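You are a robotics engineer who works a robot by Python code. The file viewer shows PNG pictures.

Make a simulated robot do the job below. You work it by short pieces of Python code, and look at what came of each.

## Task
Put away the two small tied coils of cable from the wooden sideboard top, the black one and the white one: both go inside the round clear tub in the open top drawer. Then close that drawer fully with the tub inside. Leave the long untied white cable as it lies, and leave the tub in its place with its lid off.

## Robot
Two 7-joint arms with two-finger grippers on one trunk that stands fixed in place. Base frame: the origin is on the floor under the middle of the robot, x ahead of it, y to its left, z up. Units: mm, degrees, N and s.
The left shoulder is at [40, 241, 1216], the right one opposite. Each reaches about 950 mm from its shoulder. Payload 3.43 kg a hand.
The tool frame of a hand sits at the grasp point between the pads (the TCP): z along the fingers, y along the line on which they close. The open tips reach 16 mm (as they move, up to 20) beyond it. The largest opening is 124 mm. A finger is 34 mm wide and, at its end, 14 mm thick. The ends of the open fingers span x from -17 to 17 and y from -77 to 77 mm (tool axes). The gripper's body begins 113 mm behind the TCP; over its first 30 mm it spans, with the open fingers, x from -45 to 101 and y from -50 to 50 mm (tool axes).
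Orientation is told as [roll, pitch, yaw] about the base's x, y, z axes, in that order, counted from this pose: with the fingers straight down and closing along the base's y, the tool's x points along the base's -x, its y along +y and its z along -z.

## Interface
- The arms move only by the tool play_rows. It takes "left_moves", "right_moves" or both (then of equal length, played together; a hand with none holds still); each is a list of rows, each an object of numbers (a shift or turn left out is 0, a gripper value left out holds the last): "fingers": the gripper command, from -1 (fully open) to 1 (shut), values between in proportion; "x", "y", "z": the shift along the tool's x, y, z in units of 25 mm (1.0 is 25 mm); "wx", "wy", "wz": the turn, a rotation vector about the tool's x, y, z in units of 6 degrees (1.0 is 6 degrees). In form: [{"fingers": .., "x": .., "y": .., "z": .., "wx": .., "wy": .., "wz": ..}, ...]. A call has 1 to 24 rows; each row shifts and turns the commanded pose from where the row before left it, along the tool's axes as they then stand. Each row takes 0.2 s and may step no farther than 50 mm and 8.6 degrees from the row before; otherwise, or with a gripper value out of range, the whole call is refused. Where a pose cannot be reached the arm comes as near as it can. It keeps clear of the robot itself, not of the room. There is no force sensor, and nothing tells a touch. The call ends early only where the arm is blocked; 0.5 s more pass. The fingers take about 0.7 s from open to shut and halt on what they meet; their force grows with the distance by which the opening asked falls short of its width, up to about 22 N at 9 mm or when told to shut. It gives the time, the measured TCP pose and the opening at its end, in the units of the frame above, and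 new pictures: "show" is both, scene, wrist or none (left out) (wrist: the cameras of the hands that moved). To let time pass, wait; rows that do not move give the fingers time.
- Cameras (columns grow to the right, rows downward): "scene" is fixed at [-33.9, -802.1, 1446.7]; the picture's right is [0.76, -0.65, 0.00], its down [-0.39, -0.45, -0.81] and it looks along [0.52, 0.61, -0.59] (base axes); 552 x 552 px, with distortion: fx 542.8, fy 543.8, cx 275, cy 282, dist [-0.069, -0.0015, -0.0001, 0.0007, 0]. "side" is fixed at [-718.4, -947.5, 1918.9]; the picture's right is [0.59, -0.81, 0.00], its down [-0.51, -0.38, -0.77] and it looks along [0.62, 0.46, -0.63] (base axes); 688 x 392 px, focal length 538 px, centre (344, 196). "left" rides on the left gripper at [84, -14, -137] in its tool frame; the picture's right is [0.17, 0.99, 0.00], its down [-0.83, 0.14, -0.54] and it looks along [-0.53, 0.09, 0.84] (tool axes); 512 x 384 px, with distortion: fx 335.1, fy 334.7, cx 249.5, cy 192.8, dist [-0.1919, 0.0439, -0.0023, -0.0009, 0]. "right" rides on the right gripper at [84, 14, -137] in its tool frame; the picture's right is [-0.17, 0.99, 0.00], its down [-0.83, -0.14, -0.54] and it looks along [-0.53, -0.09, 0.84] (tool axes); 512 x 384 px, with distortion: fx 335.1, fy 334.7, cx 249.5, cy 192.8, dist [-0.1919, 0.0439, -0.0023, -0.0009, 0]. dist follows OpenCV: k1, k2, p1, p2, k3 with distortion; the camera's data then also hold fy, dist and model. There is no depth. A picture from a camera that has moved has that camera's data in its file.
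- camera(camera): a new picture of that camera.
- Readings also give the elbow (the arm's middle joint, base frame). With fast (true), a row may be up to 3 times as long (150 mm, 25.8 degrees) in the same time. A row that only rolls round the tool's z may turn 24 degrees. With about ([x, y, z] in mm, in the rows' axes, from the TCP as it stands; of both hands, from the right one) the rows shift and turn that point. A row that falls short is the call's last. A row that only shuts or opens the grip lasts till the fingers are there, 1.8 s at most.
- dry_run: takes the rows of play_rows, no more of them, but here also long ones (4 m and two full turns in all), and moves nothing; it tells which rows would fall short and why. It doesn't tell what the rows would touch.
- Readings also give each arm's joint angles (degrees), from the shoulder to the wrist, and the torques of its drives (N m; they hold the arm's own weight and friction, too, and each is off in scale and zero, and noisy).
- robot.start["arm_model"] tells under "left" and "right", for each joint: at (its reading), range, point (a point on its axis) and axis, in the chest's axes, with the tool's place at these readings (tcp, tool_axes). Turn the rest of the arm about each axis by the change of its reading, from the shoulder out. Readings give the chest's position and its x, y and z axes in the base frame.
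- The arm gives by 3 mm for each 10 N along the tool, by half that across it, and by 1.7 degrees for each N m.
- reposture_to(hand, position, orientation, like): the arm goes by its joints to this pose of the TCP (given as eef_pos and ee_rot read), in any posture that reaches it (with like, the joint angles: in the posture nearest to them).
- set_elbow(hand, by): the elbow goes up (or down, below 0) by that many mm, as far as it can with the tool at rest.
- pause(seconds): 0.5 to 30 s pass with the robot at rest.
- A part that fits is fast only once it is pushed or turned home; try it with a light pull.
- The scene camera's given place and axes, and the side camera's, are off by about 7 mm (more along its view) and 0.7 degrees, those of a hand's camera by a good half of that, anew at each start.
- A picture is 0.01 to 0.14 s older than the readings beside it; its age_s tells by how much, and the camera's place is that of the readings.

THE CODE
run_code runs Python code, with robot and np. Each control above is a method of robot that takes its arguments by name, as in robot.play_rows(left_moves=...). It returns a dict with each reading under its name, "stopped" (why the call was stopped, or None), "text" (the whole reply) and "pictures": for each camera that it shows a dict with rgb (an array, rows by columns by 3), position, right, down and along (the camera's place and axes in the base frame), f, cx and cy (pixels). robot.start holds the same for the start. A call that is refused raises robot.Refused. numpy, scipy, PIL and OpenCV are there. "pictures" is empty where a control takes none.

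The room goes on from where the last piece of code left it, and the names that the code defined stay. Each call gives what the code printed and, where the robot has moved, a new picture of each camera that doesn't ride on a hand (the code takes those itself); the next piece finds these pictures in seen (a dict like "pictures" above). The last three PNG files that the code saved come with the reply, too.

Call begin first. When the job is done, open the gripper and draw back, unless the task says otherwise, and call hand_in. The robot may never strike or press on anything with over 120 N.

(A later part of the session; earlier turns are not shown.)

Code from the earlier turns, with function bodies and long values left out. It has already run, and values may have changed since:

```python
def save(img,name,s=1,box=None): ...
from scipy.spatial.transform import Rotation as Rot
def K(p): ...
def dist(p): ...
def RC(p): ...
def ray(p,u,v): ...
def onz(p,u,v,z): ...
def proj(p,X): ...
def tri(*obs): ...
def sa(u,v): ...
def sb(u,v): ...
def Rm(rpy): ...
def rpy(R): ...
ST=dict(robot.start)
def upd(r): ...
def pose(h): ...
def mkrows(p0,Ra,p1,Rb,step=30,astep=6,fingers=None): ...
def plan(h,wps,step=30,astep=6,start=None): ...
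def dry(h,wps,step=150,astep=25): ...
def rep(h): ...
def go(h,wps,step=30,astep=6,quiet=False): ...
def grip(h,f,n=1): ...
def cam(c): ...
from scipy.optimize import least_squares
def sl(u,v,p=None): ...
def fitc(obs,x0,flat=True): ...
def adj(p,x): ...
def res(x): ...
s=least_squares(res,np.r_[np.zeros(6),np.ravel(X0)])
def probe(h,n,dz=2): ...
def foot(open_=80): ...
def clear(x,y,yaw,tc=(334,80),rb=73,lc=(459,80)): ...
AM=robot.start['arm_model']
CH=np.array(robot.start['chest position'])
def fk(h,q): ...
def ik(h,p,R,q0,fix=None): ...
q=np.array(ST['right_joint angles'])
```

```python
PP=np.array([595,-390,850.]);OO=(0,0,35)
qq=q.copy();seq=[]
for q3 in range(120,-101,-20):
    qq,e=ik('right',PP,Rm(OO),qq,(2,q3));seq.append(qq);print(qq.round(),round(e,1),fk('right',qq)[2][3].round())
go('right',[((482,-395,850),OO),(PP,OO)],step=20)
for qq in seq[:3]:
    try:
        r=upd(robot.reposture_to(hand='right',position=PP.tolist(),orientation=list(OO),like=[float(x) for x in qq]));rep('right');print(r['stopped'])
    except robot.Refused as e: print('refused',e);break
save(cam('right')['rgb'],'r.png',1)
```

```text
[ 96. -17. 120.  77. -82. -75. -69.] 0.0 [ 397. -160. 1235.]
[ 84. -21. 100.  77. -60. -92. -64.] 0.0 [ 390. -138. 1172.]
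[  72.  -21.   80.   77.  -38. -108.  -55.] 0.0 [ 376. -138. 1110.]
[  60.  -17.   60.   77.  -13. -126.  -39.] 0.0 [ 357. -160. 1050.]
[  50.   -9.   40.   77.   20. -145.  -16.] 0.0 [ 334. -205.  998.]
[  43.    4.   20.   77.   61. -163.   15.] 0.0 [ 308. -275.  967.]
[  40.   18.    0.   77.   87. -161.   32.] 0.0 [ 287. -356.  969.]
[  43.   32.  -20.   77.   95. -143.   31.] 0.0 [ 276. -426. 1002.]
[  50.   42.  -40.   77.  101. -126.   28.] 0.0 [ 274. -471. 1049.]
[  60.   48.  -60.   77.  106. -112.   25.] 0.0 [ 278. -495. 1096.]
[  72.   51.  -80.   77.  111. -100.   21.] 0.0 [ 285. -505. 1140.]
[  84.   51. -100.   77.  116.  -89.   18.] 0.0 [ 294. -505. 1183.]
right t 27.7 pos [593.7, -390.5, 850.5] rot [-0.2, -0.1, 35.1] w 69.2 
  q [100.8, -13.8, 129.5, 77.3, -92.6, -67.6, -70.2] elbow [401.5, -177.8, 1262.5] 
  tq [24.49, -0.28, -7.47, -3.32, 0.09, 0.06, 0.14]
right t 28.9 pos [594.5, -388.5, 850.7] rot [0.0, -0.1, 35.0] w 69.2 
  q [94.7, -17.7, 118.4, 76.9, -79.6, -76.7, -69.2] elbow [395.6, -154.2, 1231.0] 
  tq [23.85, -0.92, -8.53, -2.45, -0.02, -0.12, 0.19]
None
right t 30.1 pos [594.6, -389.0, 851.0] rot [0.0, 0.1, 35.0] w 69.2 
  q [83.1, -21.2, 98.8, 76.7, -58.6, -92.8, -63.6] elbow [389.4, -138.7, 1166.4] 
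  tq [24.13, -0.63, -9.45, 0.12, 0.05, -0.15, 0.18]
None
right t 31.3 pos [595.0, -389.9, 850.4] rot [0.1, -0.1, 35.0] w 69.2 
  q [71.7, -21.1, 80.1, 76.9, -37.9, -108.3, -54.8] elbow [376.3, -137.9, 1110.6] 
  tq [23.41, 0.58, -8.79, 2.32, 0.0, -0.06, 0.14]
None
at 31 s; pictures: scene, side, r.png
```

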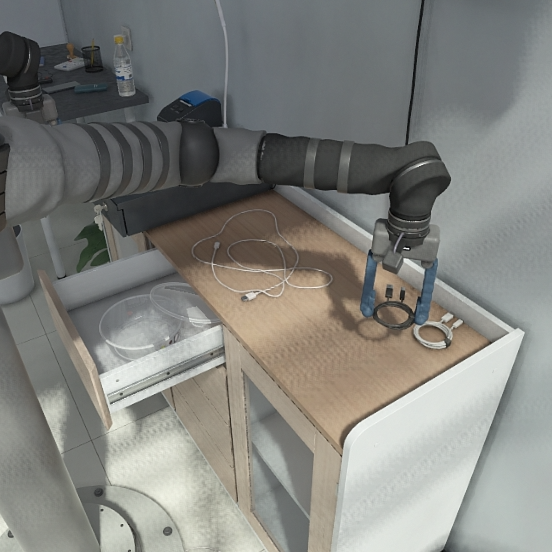

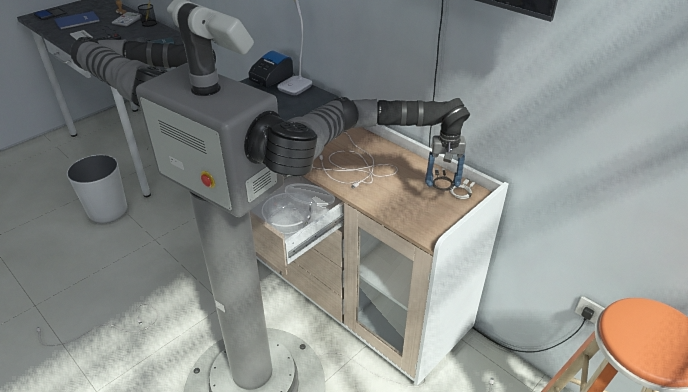

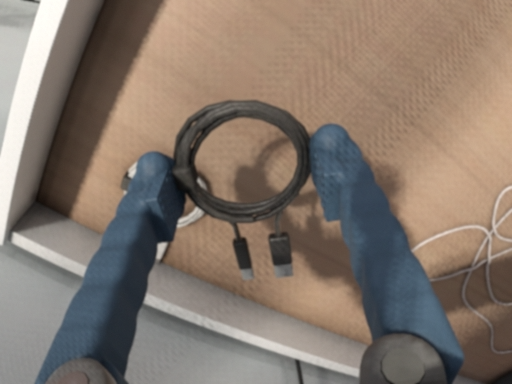

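```python
OO=(0,0,95)
go('right',[(PP,OO)])
for qq in seq[3:]:
    qq=qq.copy();qq[6]-=60
    try:
        r=upd(robot.reposture_to(hand='right',position=PP.tolist(),orientation=list(OO),like=[float(x) for x in qq]));print(ST['right_eef_pos'],ST['right_joint angles'],ST['right_grip_width'],r['stopped'])
        if r['stopped']:break
    except robot.Refused as e: print('refused',e);break
save(cam('right')['rgb'],'r.png',1)
```

```text
right t 34.2 pos [595.2, -390.7, 849.9] rot [0.1, 0.2, 94.9] w 69.2 
  q [65.3, -19.5, 69.4, 76.6, -25.4, -117.2, -107.3] elbow [368.3, -146.4, 1077.7] 
  tq [22.84, 0.84, -8.75, 2.95, 0.11, -0.09, 0.15]
[595.7, -390.5, 850.3] [60.0, -17.1, 60.1, 76.6, -13.1, -125.4, -99.6] 69.2 None
[595.4, -390.8, 850.2] [50.2, -9.3, 41.2, 76.9, 18.2, -143.4, -77.8] 69.2 None
[594.8, -390.7, 850.2] [42.6, 3.3, 20.4, 77.0, 59.9, -162.5, -45.6] 69.2 None
[595.0, -390.3, 850.1] [40.0, 21.0, -3.8, 76.9, 89.2, -157.8, -27.8] 69.2 None
[595.3, -390.3, 850.0] [43.4, 33.3, -22.6, 76.5, 96.5, -140.6, -29.3] 69.2 None
[595.1, -390.2, 850.2] [50.0, 42.1, -40.6, 76.8, 101.2, -125.3, -32.0] 69.2 None
[593.9, -390.7, 851.1] [59.7, 47.9, -59.6, 77.0, 105.7, -112.2, -34.9] 69.2 None
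[593.9, -390.4, 850.7] [71.0, 50.5, -78.8, 76.5, 110.5, -101.1, -38.2] 69.2 None
[594.8, -389.6, 850.3] [81.6, 50.8, -96.3, 76.8, 114.7, -91.3, -41.2] 69.2 None
at 46 s; pictures: scene, side, r.png
```

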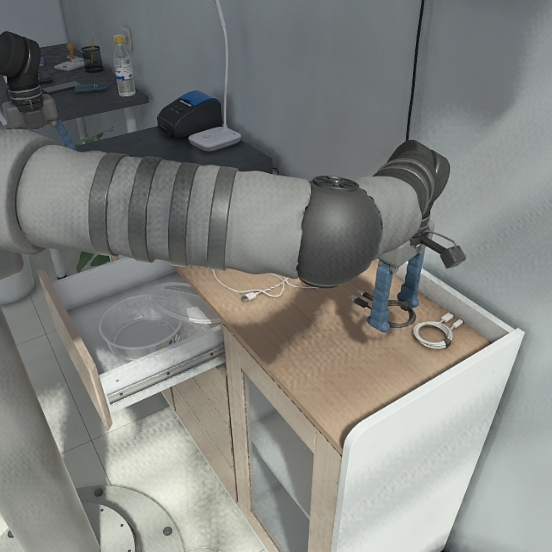

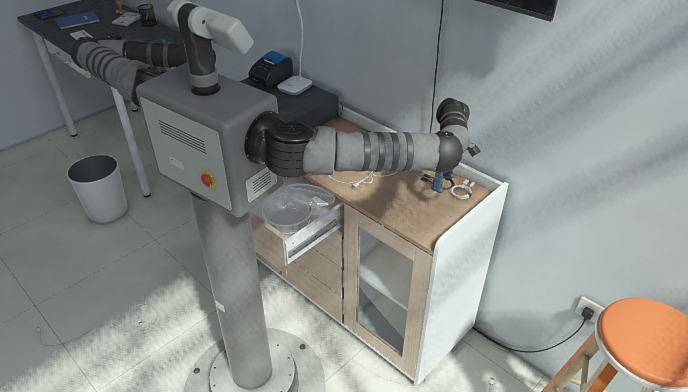

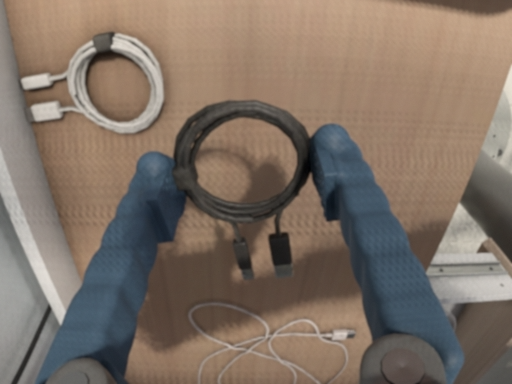

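```python
RW=cam('right')
print([onz(RW,u,v,756).round(1) for u,v in [(116,83),(68,80),(164,85),(105,33),(125,133),(22,83),(30,113)]])
dry('right',[((480,-250,850),(0,0,80)),((380,-60,840),(0,0,70)),((320,10,800),(0,0,70)),((300,70,760),(0,0,20)),((316,80,635),(0,0,20))])
dry('right',[((480,-250,850),(0,0,80)),((380,-60,840),(0,0,70)),((320,10,800),(0,0,70)),((300,70,760),(0,0,0)),((316,80,635),(0,20,0))])
```

```text
[array([ 687.1, -426.2,  756. ]), array([ 723.1, -433.5,  756. ]), array([ 652.7, -420.5,  756. ]), array([ 686.5, -461. ,  756. ]), array([ 690.1, -387.9,  756. ]), array([ 761.9, -437.4,  756. ]), array([ 764.2, -413.6,  756. ])]
every row is in reach
every row is in reach
at 46 s; pictures: scene, side
```

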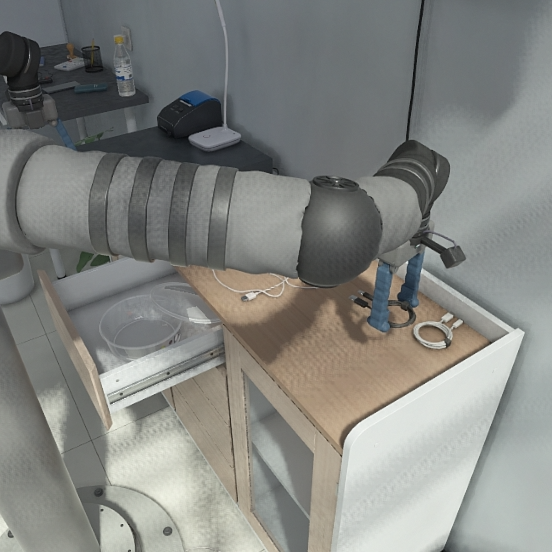

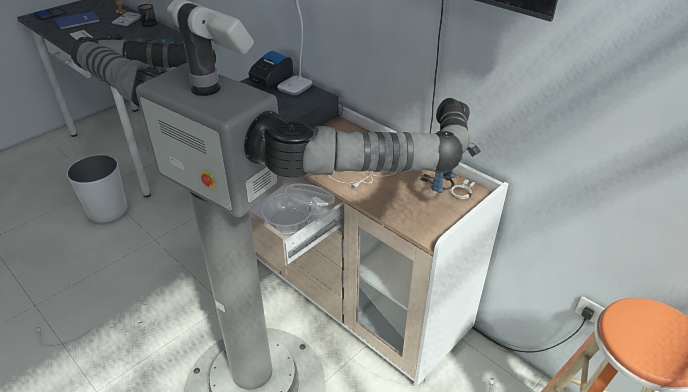

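```python
go('right',[((480,-250,850),(0,0,85)),((380,-60,840),(0,0,85)),((345,10,810),(0,0,85))],step=22)
T1=cam('right');save(T1['rgb'],'r1.png',2)
go('right',[((350,130,800),(0,0,85))],step=22)
T2=cam('right');save(T2['rgb'],'r2.png',2)
go('right',[((320,80,790),(0,0,10))],step=22)
T3=cam('right');save(T3['rgb'],'r3.png',2)
```

```text
right t 51.3 pos [345.7, 10.8, 810.2] rot [0.0, 0.0, 85.1] w 69.2 
  q [80.9, 14.9, -108.5, 115.5, 99.1, -89.8, 45.6] elbow [395.9, -305.2, 1150.6] 
  tq [18.25, -0.44, 9.49, 2.2, -0.03, 0.02, 0.09]
right t 53.0 pos [348.7, 129.7, 800.7] rot [0.1, -0.1, 85.1] w 69.2 
  q [78.7, -3.5, -106.8, 96.7, 103.2, -90.1, 45.0] elbow [395.7, -190.4, 1133.2] 
  tq [17.64, -1.91, 9.63, 1.85, -0.05, 0.03, 0.19]
right t 56.1 pos [320.7, 80.6, 790.9] rot [0.2, -0.1, 10.1] w 69.2 
  q [83.4, 1.1, -114.3, 108.1, 98.6, -81.8, 124.6] elbow [401.8, -222.6, 1160.0] 
  tq [18.38, -0.85, 9.07, 1.64, 0.08, 0.03, 0.15]
at 56 s; pictures: scene, side, r1.png, r2.png, r3.png
```

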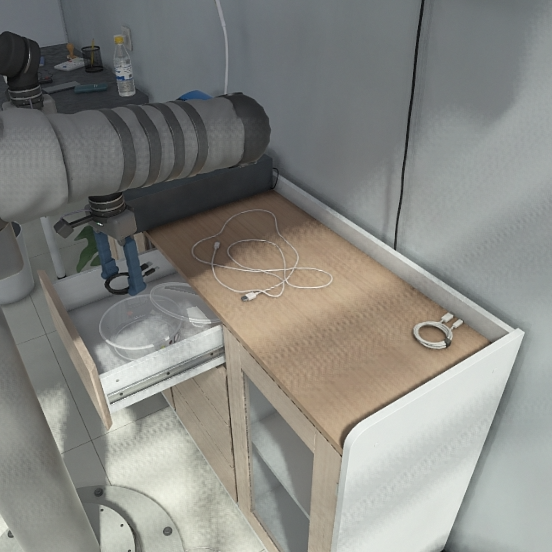

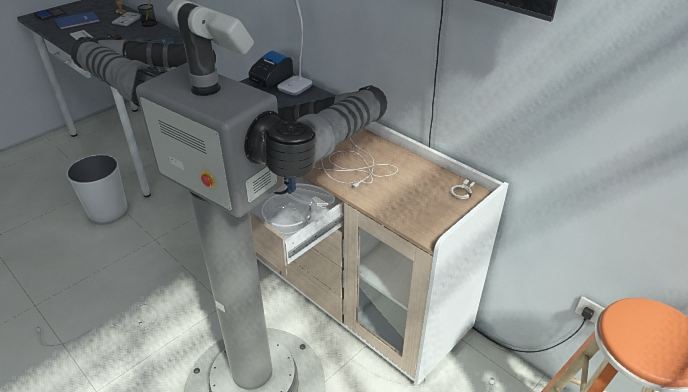

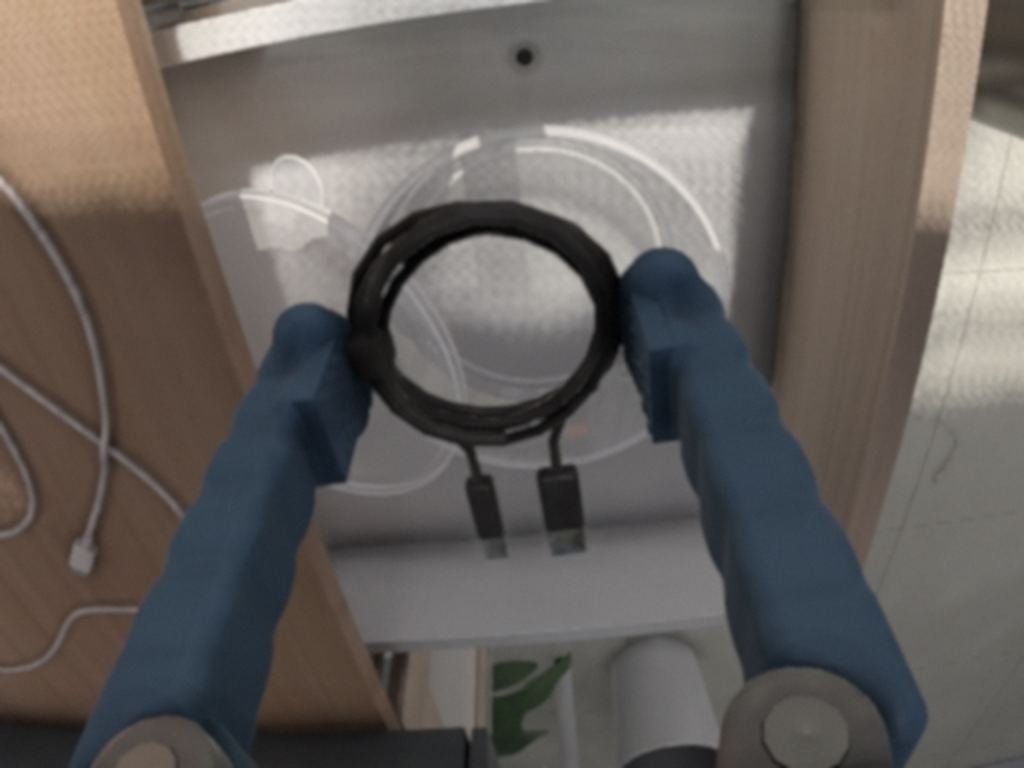

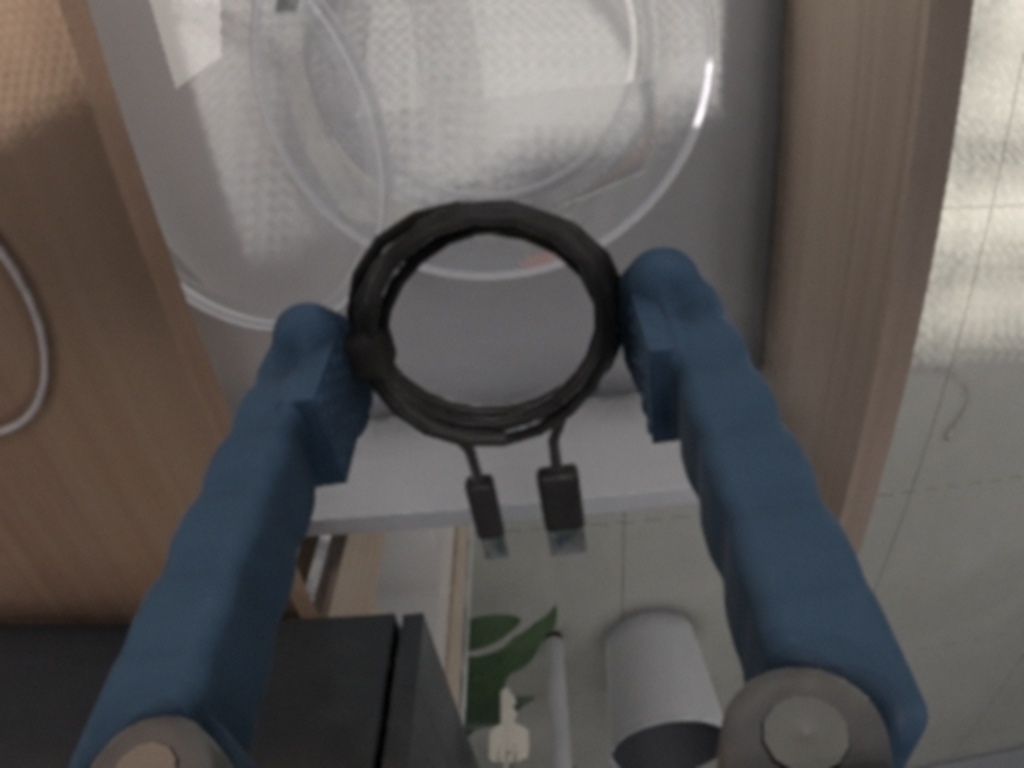

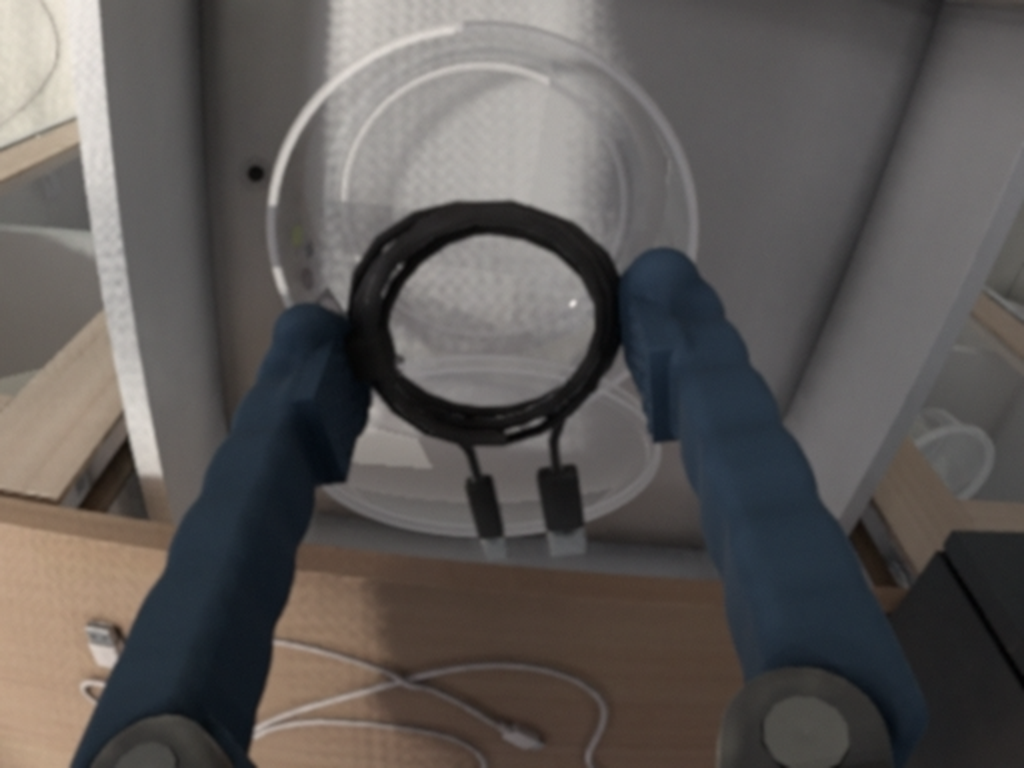

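```python
CAL=s.x[:6].copy() if hasattr(s,'x') else np.array([1.48,.08,-.06,.24,.11,-.3])
def pts(p,l): 
    p=adj(p,CAL);return [sl(u,v,p) for u,v in l]
rimR=pts(T1,[(470,143),(550,130),(620,147),(680,190),(717,248),(640,436),(590,459),(520,466),(400,190)])+pts(T2,[(710,65),(700,120),(660,190),(610,238),(490,276),(430,270),(340,225),(290,165),(258,80)])+pts(T3,[(272,205),(290,135),(350,70),(455,30),(540,33),(620,78),(675,150),(695,230),(280,275)])
botR=pts(T1,[(520,149),(580,155),(630,190),(657,238),(520,381),(470,367)])+pts(T2,[(633,30),(633,80),(610,135),(560,178),(490,197),(400,187)])+pts(T3,[(345,195),(358,135),(400,88),(470,66),(547,80),(605,135),(625,200)])
lidR=pts(T1,[(205,205),(245,192),(328,211),(420,295),(455,355),(466,410),(445,470),(390,494),(335,488)])+pts(T2,[(320,5),(365,80),(387,160),(385,205),(270,330),(225,320),(186,298)])+pts(T3,[(430,362),(500,355),(570,365),(630,392),(660,455),(630,505),(590,523),(450,535),(380,523),(330,497)])
tub=fitc(rimR,[320,70,680,80]);tb=fitc(botR,[320,70,620,70]);lidf=fitc(lidR,[440,50,680,80,0.3,0],False)
print('dot',tri(*pts(T1,[(524,57)]),*pts(T3,[(255,173)])))
c=lidf[:3];n=np.array([lidf[4],lidf[5],1]);n/=np.linalg.norm(n)
e1=np.cross([0,1,0],n);e1/=np.linalg.norm(e1);e2=np.cross(n,e1)
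th=np.linspace(0,2*np.pi,73);LID=c+lidf[3]*(np.outer(np.cos(th),e1)+np.outer(np.sin(th),e2))
print(LID[24:49:2].round())
print('front top',[onz(*pts(T1,[x])[0],732).round() for x in[(942,5),(988,5),(870,530)]])
print('top edge',[onz(*pts(T3,[x])[0],750).round() for x in[(0,523),(400,583),(890,610)]])
```

```text
[341.76  75.47 666.99  88.31] [ 0.5  0.2 -0.7 -1.5 -0.6 -0.3  0.7  0.6  0.2  0.   0.4 -0.7 -0.3 -0.6
 -0.3  0.  -0.5  0.   0.2  1.6  0.4 -0.1  1.1 -0.1 -0.3  0.9 -0.8]
[343.38  75.9  610.94  69.97] [-1.1 -0.6 -1.2 -0.1 -1.2 -1.5 -0.   1.3  1.4 -0.4 -1.7  5.1 -1.1  1.2
  1.7  0.4  0.1 -1.2 -1. ]
[4.7010e+02 7.5340e+01 6.5176e+02 9.4300e+01 3.7000e-01 1.0000e-02] [-1.6  0.5  1.7 -1.5 -0.8 -0.3  1.   0.8  0.1 -1.3 -1.3 -1.2 -2.7 -1.1
 -1.9 -4.3  0.1  2.   2.3  1.9 -0.4  4.7  2.8 -3.9  1.5  2.8]
dot (array([320.5, -35.1, 611.9]), [0.5, 0.5])
[[426. 157. 667.]
 [413. 148. 672.]
 [402. 136. 676.]
 [393. 122. 680.]
 [387. 108. 682.]
 [383.  92. 684.]
 [382.  75. 684.]
 [383.  59. 684.]
 [387.  43. 683.]
 [394.  28. 681.]
 [403.  15. 677.]
 [413.   3. 673.]
 [426.  -6. 669.]]
front top [array([187., -38., 732.]), array([170., -35., 732.]), array([205., 193., 732.])]
top edge [array([ 423., -130.,  750.]), array([449.,  42., 750.]), array([479., 265., 750.])]
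at 56 s; pictures: none, as the robot has not moved
```

```python
TC=np.array([342,75.5])
def bodypts(open_=72,coil=True):
    L_=[]
    th=np.linspace(0,2*np.pi,36)
    if coil:
        for z in(9,20): L_+=[[1+37*np.cos(a),37*np.sin(a),z] for a in th]
        for z in(12,20): L_+=[[x,y,z] for x in(-50,-65,-83) for y in(-17,0,18)]
    for z,t in[(20,8),(13,15),(0,19),(-20,19),(-40,19),(-60,19),(-90,19)]:
        L_+=[[x,sg*(open_/2+t),z] for x in(-15,0,15) for sg in(-1,1)]
    return np.array(L_,float)
def clr(p,o,open_=72,coil=True):
    X=bodypts(open_,coil)@Rm(o).T+p
    r=np.linalg.norm(X[:,:2]-TC,axis=1);z=X[:,2]
    wall=np.where(z<667,72+13*(z-612)/55-r,np.hypot(np.maximum(0,85-r),z-667))
    d=X-c;h=d@n;rr=np.linalg.norm(d-np.outer(h,n),axis=1)
    lidd=np.hypot(np.maximum(0,rr-94),np.maximum(0,np.abs(h+2)-5))
    return round(wall.min(),1),round(lidd.min(),1),round(z.min()-613,1)
path=[((296,75.5,750),(0,18,0)),((296,75.5,712),(0,18,0)),((314,75.5,688),(0,18,0)),((326,75.5,668),(0,16,0)),((325,75.5,650),(0,6,0)),((323,75.5,636),(0,0,0))]
for (a,oa),(b,ob) in zip(path,path[1:]):
    for t in(0.25,.5,.75,1):
        p=np.array(a)*(1-t)+np.array(b)*t;o=np.array(oa)*(1-t)+np.array(ob)*t;print(p,o,clr(p,o))
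print(clr(np.array(path[-1][0]),path[-1][1],82))
dry('right',path)
```

```text
[296.   75.5 740.5] [ 0. 18.  0.] (np.float64(56.6), np.float64(16.6), np.float64(82.8))
[296.   75.5 731. ] [ 0. 18.  0.] (np.float64(48.0), np.float64(13.0), np.float64(73.3))
[296.   75.5 721.5] [ 0. 18.  0.] (np.float64(39.2), np.float64(10.1), np.float64(63.8))
[296.   75.5 712. ] [ 0 18  0] (np.float64(30.9), np.float64(8.8), np.float64(54.3))
[300.5  75.5 706. ] [ 0. 18.  0.] (np.float64(26.2), np.float64(9.6), np.float64(48.3))
[305.   75.5 700. ] [ 0. 18.  0.] (np.float64(22.5), np.float64(13.5), np.float64(42.3))
[309.5  75.5 694. ] [ 0. 18.  0.] (np.float64(20.5), np.float64(17.6), np.float64(36.3))
[314.   75.5 688. ] [ 0 18  0] (np.float64(20.1), np.float64(21.6), np.float64(30.3))
[317.   75.5 683. ] [ 0.  17.5  0. ] (np.float64(19.6), np.float64(24.6), np.float64(26.0))
[320.   75.5 678. ] [ 0. 17.  0.] (np.float64(20.3), np.float64(27.5), np.float64(21.6))
[323.   75.5 673. ] [ 0.  16.5  0. ] (np.float64(18.2), np.float64(30.4), np.float64(17.3))
[326.   75.5 668. ] [ 0 16  0] (np.float64(14.0), np.float64(33.3), np.float64(12.9))
[325.75  75.5  663.5 ] [ 0.  13.5  0. ] (np.float64(12.6), np.float64(34.0), np.float64(11.7))
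[325.5  75.5 659. ] [ 0. 11.  0.] (np.float64(11.0), np.float64(34.6), np.float64(10.5))
[325.25  75.5  654.5 ] [0.  8.5 0. ] (np.float64(9.5), np.float64(35.3), np.float64(9.5))
[325.   75.5 650. ] [0 6 0] (np.float64(8.3), np.float64(35.9), np.float64(8.4))
[324.5  75.5 646.5] [0.  4.5 0. ] (np.float64(7.7), np.float64(37.2), np.float64(7.0))
[324.   75.5 643. ] [0. 3. 0.] (np.float64(7.3), np.float64(38.5), np.float64(5.7))
[323.5  75.5 639.5] [0.  1.5 0. ] (np.float64(6.8), np.float64(39.8), np.float64(4.3))
[323.   75.5 636. ] [0 0 0] (np.float64(6.5), np.float64(41.1), np.float64(3.0))
(np.float64(6.5), np.float64(41.1), np.float64(3.0))
every row is in reach
at 56 s; pictures: scene, side
```

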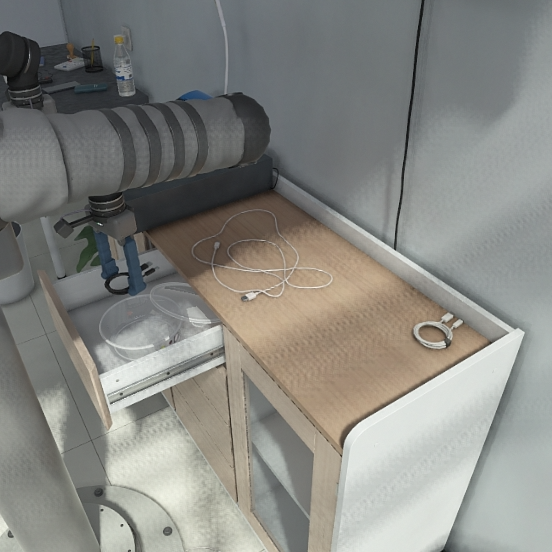

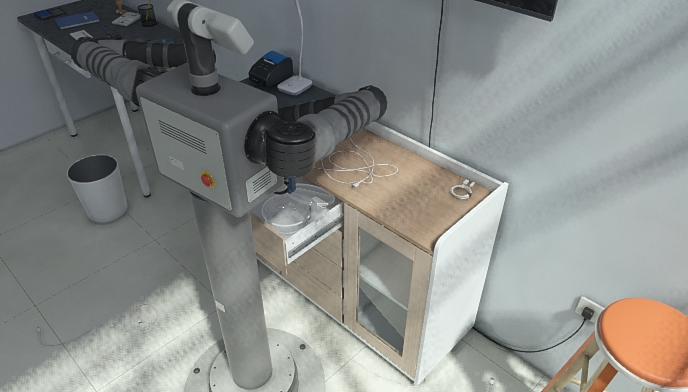

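```python
path[0]=((290,75.5,755),(0,18,0));path[1]=((290,75.5,714),(0,18,0))
go('right',path[:2],step=12,astep=4)
def look3():
    a=cam('right');b=cam('left');s_=cam('scene')
    save(a['rgb'],'r.png',2);save(b['rgb'],'l.png',5,(170,150,370,330));save(s_['rgb'],'c.png',6,(70,240,230,390))
    return a,b,s_
_=look3()
```

```text
right t 58.6 pos [289.2, 74.3, 714.3] rot [-0.1, 18.3, -0.6] w 69.2 
  q [71.6, 2.4, -114.5, 93.0, 110.1, -77.3, 113.3] elbow [382.3, -226.4, 1087.7] 
  tq [17.58, -2.24, 8.33, 2.6, 0.28, 0.25, 0.07]
at 59 s; pictures: scene, side, r.png, l.png, c.png
```

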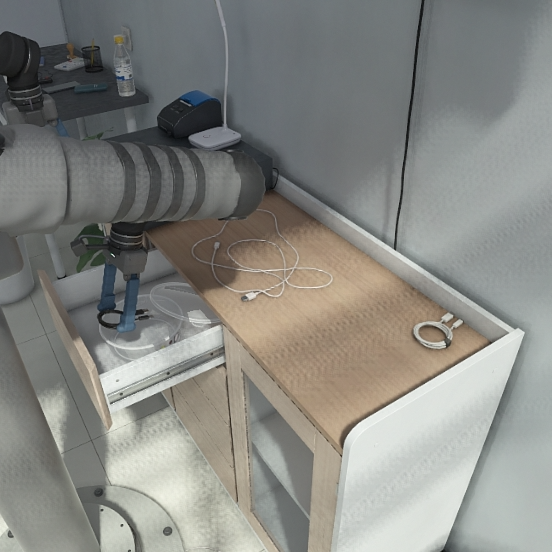

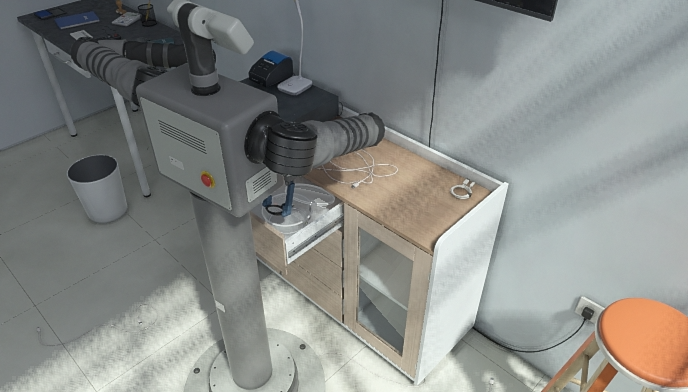

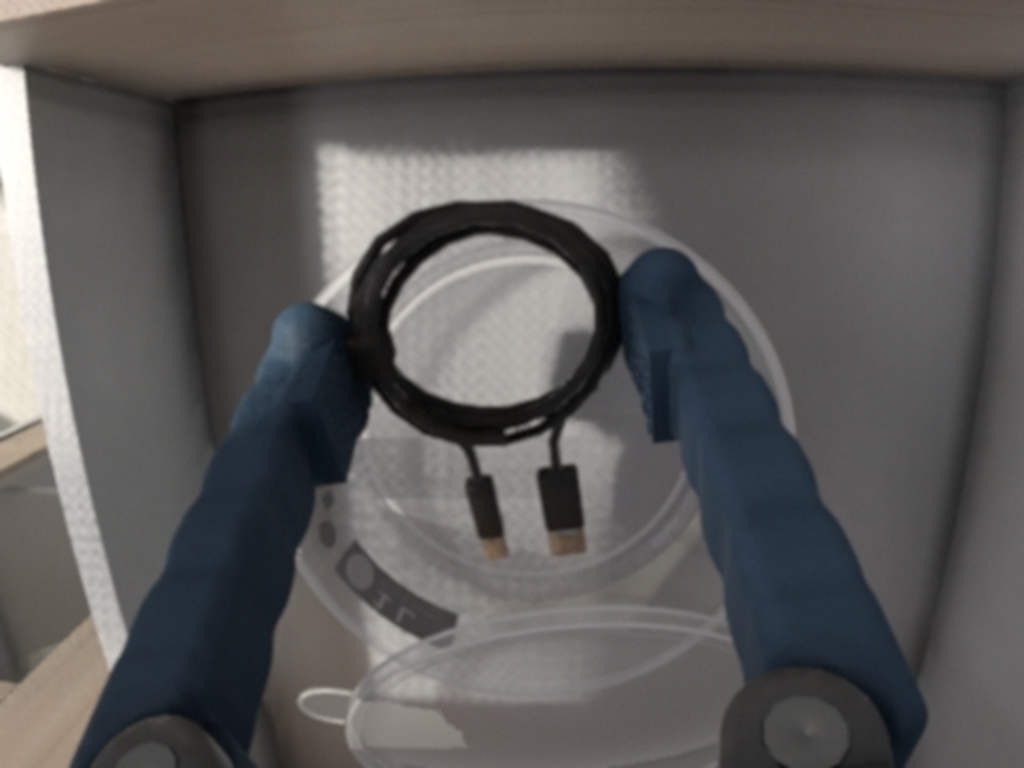

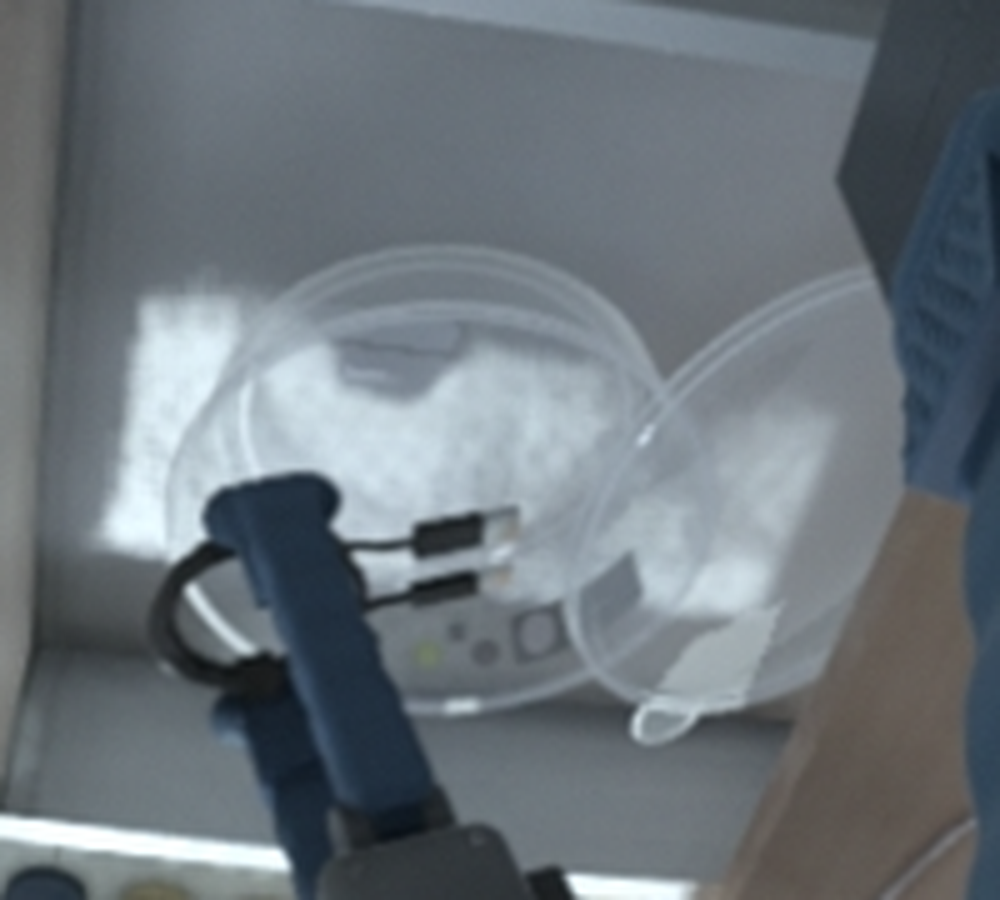

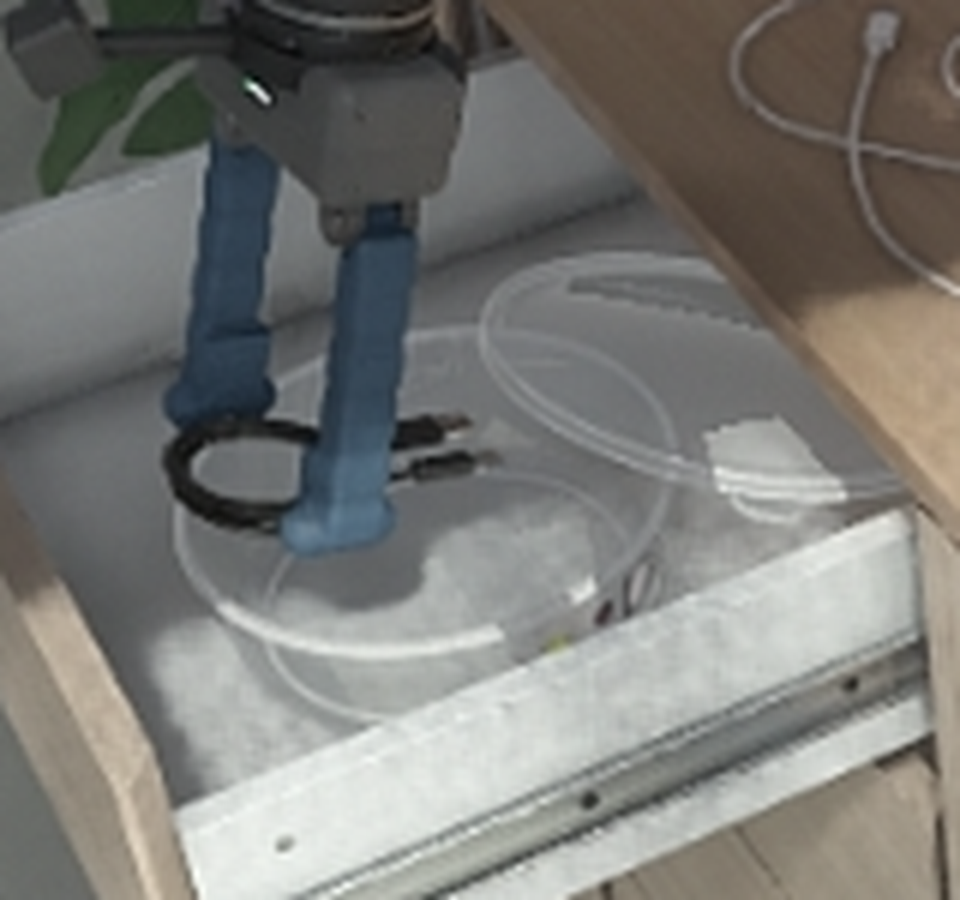

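```python
T4=_[0]
r4=pts(T4,[(540,203),(620,226),(720,285),(770,350),(792,425),(310,305),(300,560),(340,625),(450,688),(560,693),(650,670)])
b4=pts(T4,[(392,325),(440,280),(520,258),(385,500),(440,555),(520,575),(600,562),(660,522),(685,480)])
fitc(rimR+r4,[320,70,680,80]);fitc(botR+b4,[320,70,620,70])
go('right',path[2:5],step=7,astep=3)
_=look3()
```

```text
[341.32  74.71 668.66  88.08] [ 0.4 -0.1 -1.1 -2.  -1.2 -0.9  0.2  0.4  0.2 -0.5  0.  -0.8 -0.2 -0.3
  0.1  0.3 -0.3 -0.  -0.8  0.7 -0.2 -0.3  1.2  0.2  0.2  1.4 -2.   2.1
 -0.6 -0.3  0.1 -0.3  3.5 -0.9  2.3  1.7 -1.4 -0.8]
[341.92  75.22 612.29  69.39] [-1.1 -1.1 -2.1 -1.2 -0.4 -0.1 -1.   0.5  1.1 -0.  -0.6  6.8 -1.6  0.3
  0.8 -0.4 -0.2 -0.9 -0.2  2.1  2.4  1.   1.6  1.4 -1.8 -2.1 -1.2 -2. ]
right t 61.8 pos [325.2, 75.4, 649.1] rot [0.0, 5.6, 0.2] w 69.2 
  q [67.1, 0.0, -119.1, 87.6, 91.9, -72.5, 116.7] elbow [373.3, -213.8, 1060.6] 
  tq [16.95, -4.08, 7.89, 2.55, 0.01, 0.14, 0.18]
at 62 s; pictures: scene, side, r.png, l.png, c.png
```

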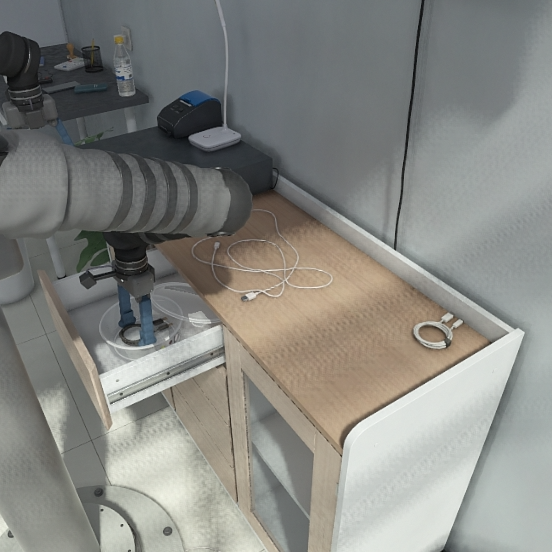

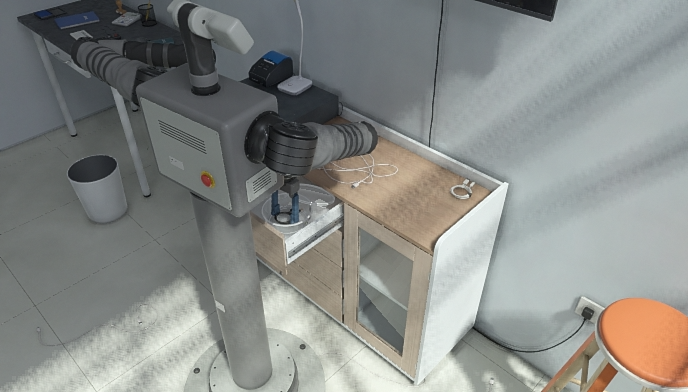

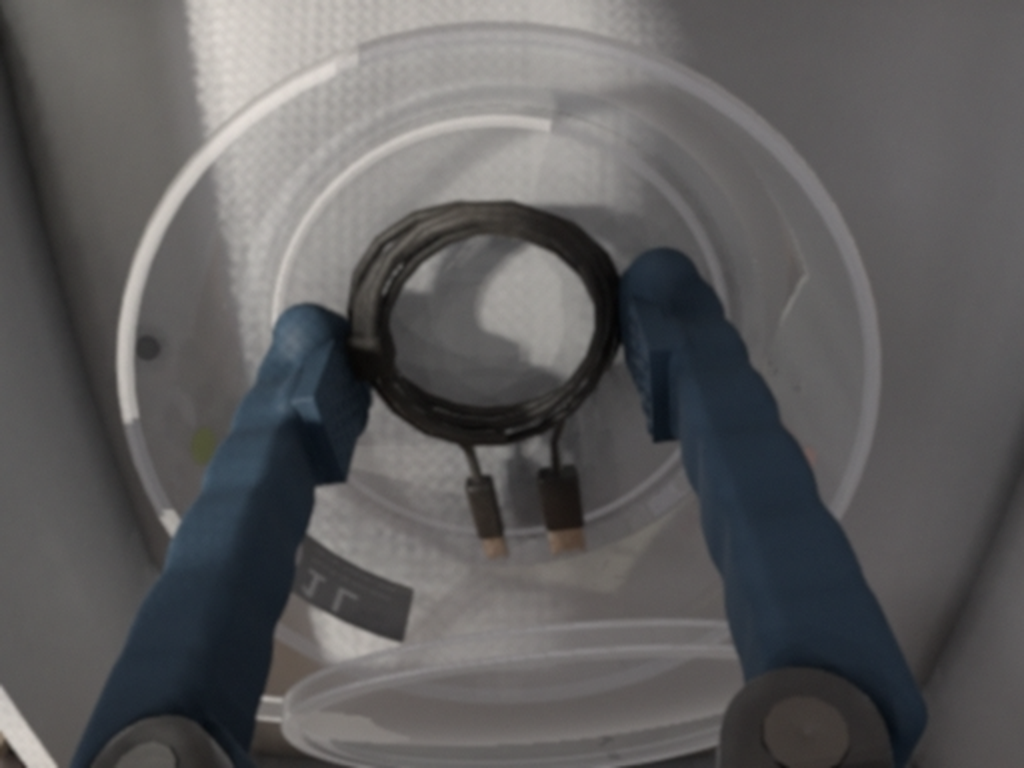

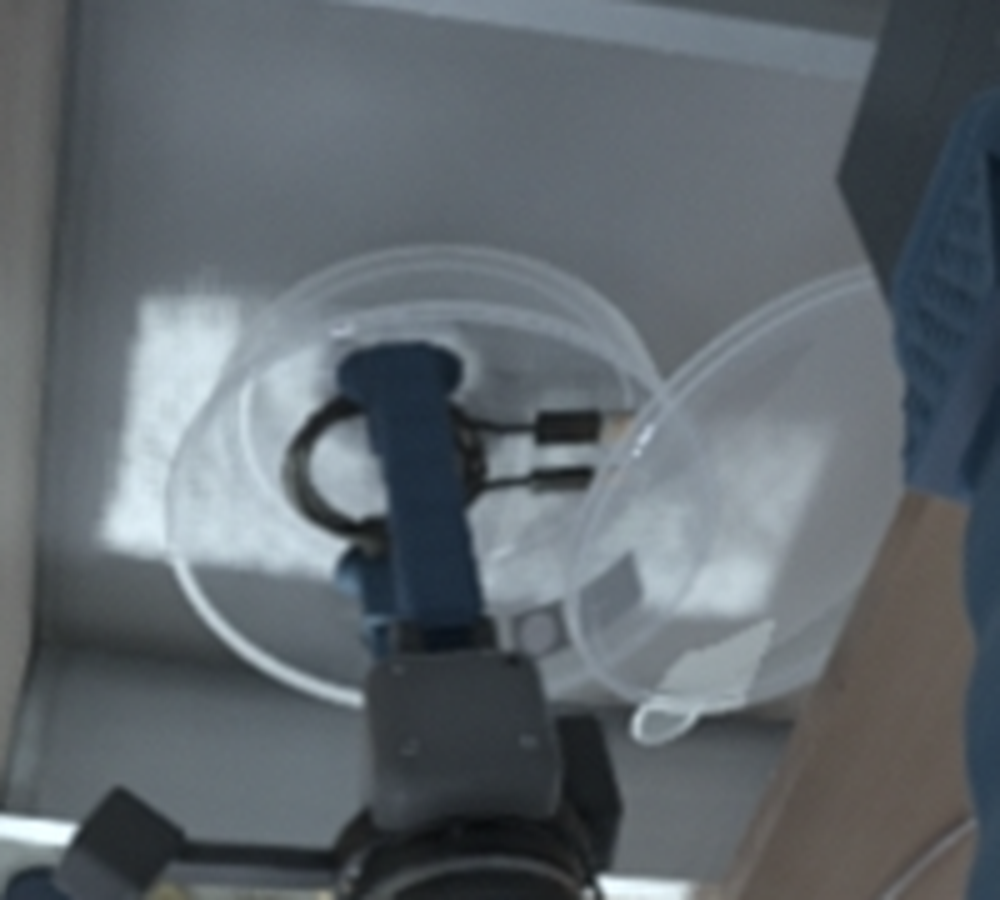

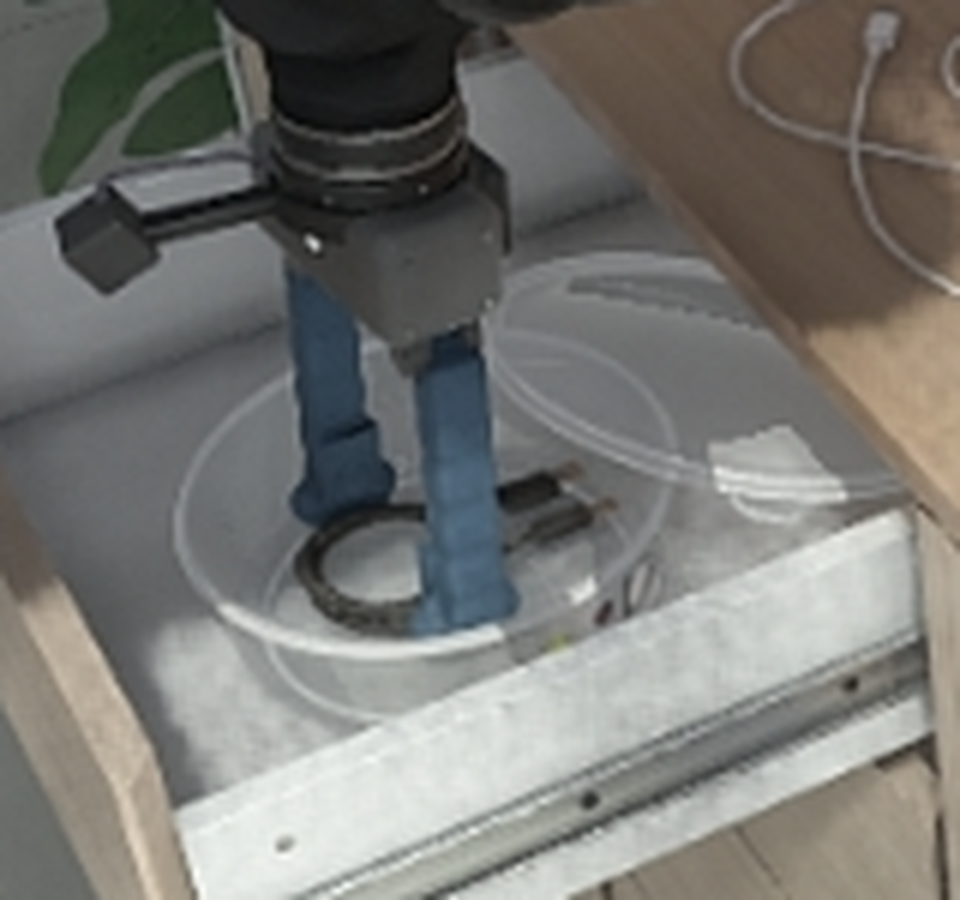

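```python
go('right',[((321,75.5,640),(0,0,0))],step=5,astep=2)
probe('right',3,1.5)
_=look3()
```

```text
right t 62.9 pos [320.8, 76.1, 641.7] rot [0.1, 0.1, 0.2] w 69.2 
  q [66.7, -1.0, -121.7, 90.4, 83.3, -72.6, 125.0] elbow [366.2, -210.4, 1054.8] 
  tq [16.92, -3.65, 8.03, 2.97, -0.01, 0.06, 0.13]
[321.3, 76.6, 639.9] [0.1, 0.2, 0.2] 69.2 [16.28, -4.27, 7.64, 2.35]
[321.6, 75.6, 636.8] [0.1, 0.2, 0.2] 69.2 [16.5, -4.19, 7.75, 2.15]
[322.2, 76.2, 636.4] [0.1, 0.2, 0.2] 69.2 [16.49, -4.77, 7.49, 2.13]
at 65 s; pictures: scene, side, r.png, l.png, c.png
```

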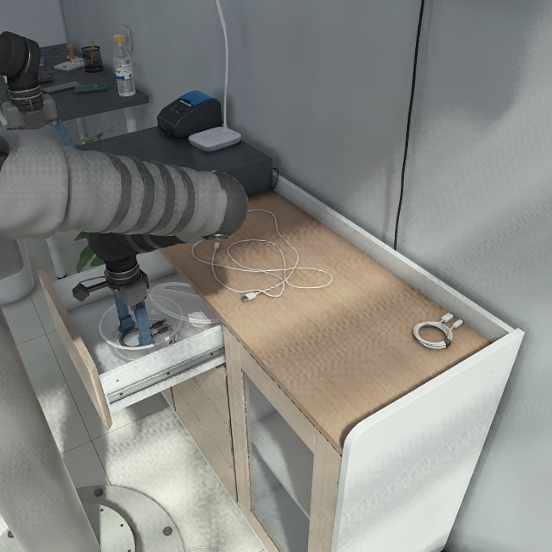

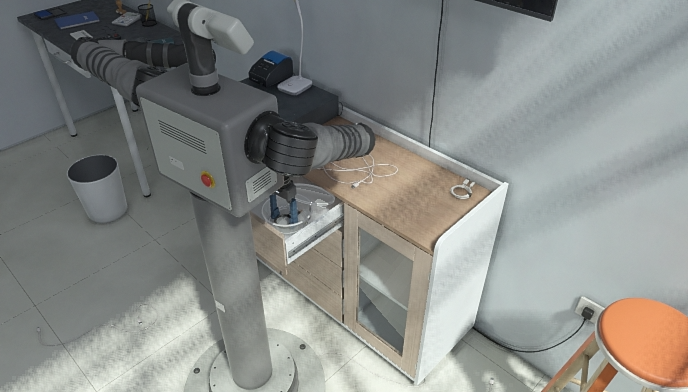

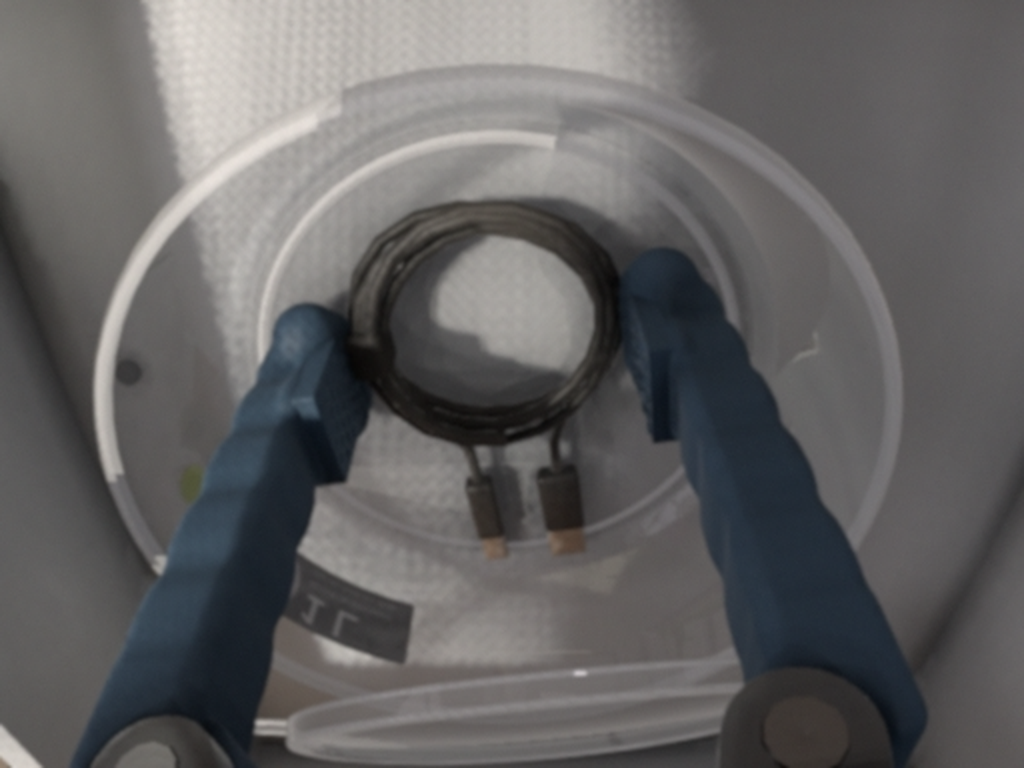

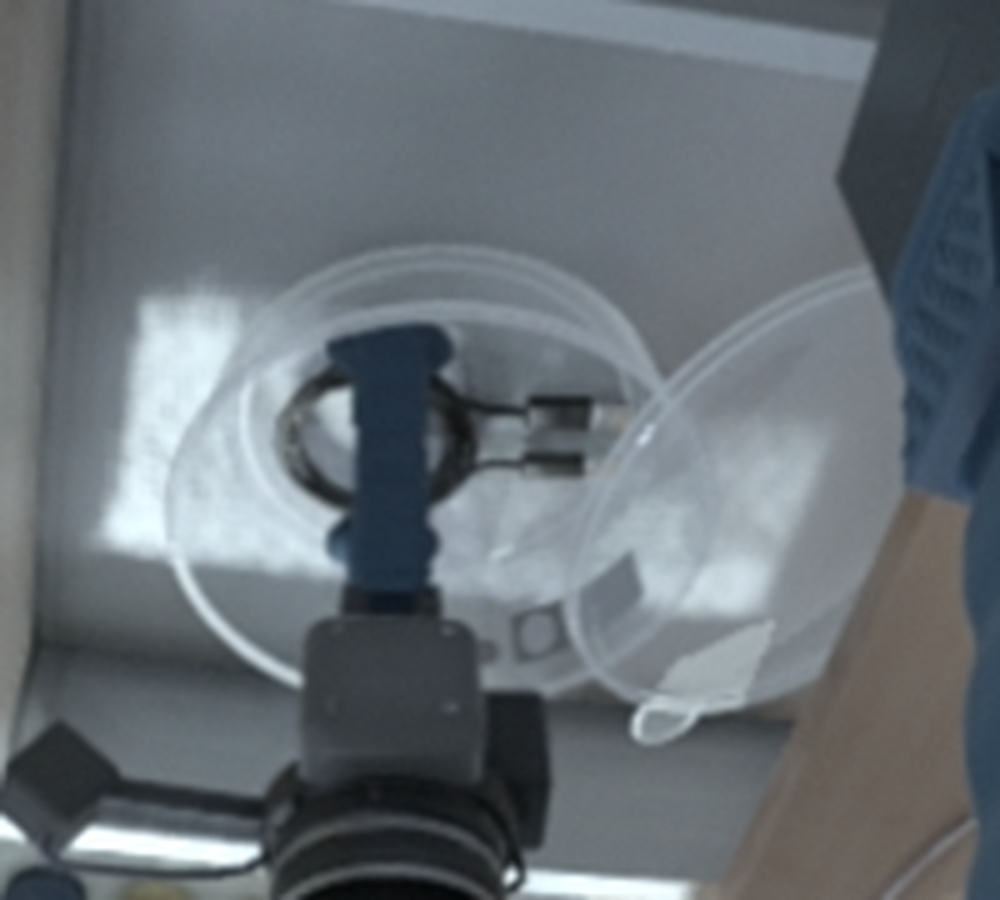

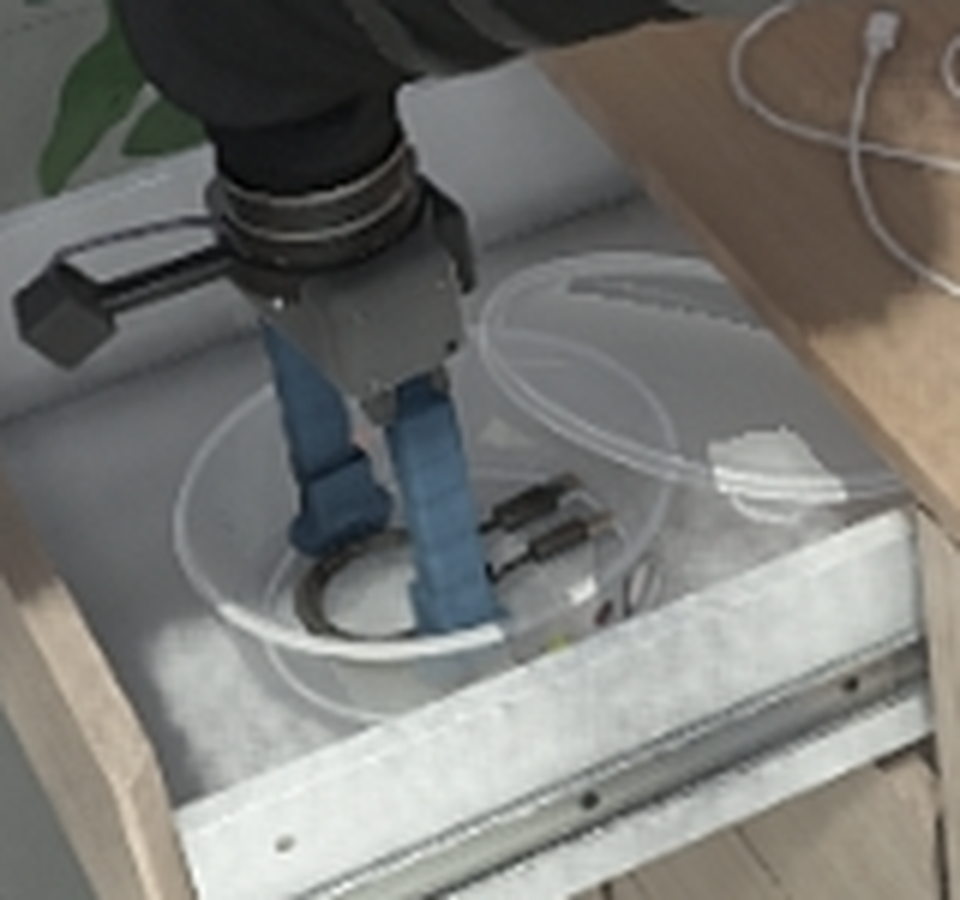

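```python
probe('right',2,1.5)
a=cam('right');save(a['rgb'],'r.png',2)
```

```text
[321.3, 75.3, 635.8] [0.1, 0.2, 0.2] 69.2 [16.0, -4.88, 8.03, 2.31]
[321.3, 75.3, 635.3] [-0.1, 0.0, 0.2] 69.2 [15.47, -3.73, 6.73, 1.86]
at 66 s; pictures: scene, side, r.png
```

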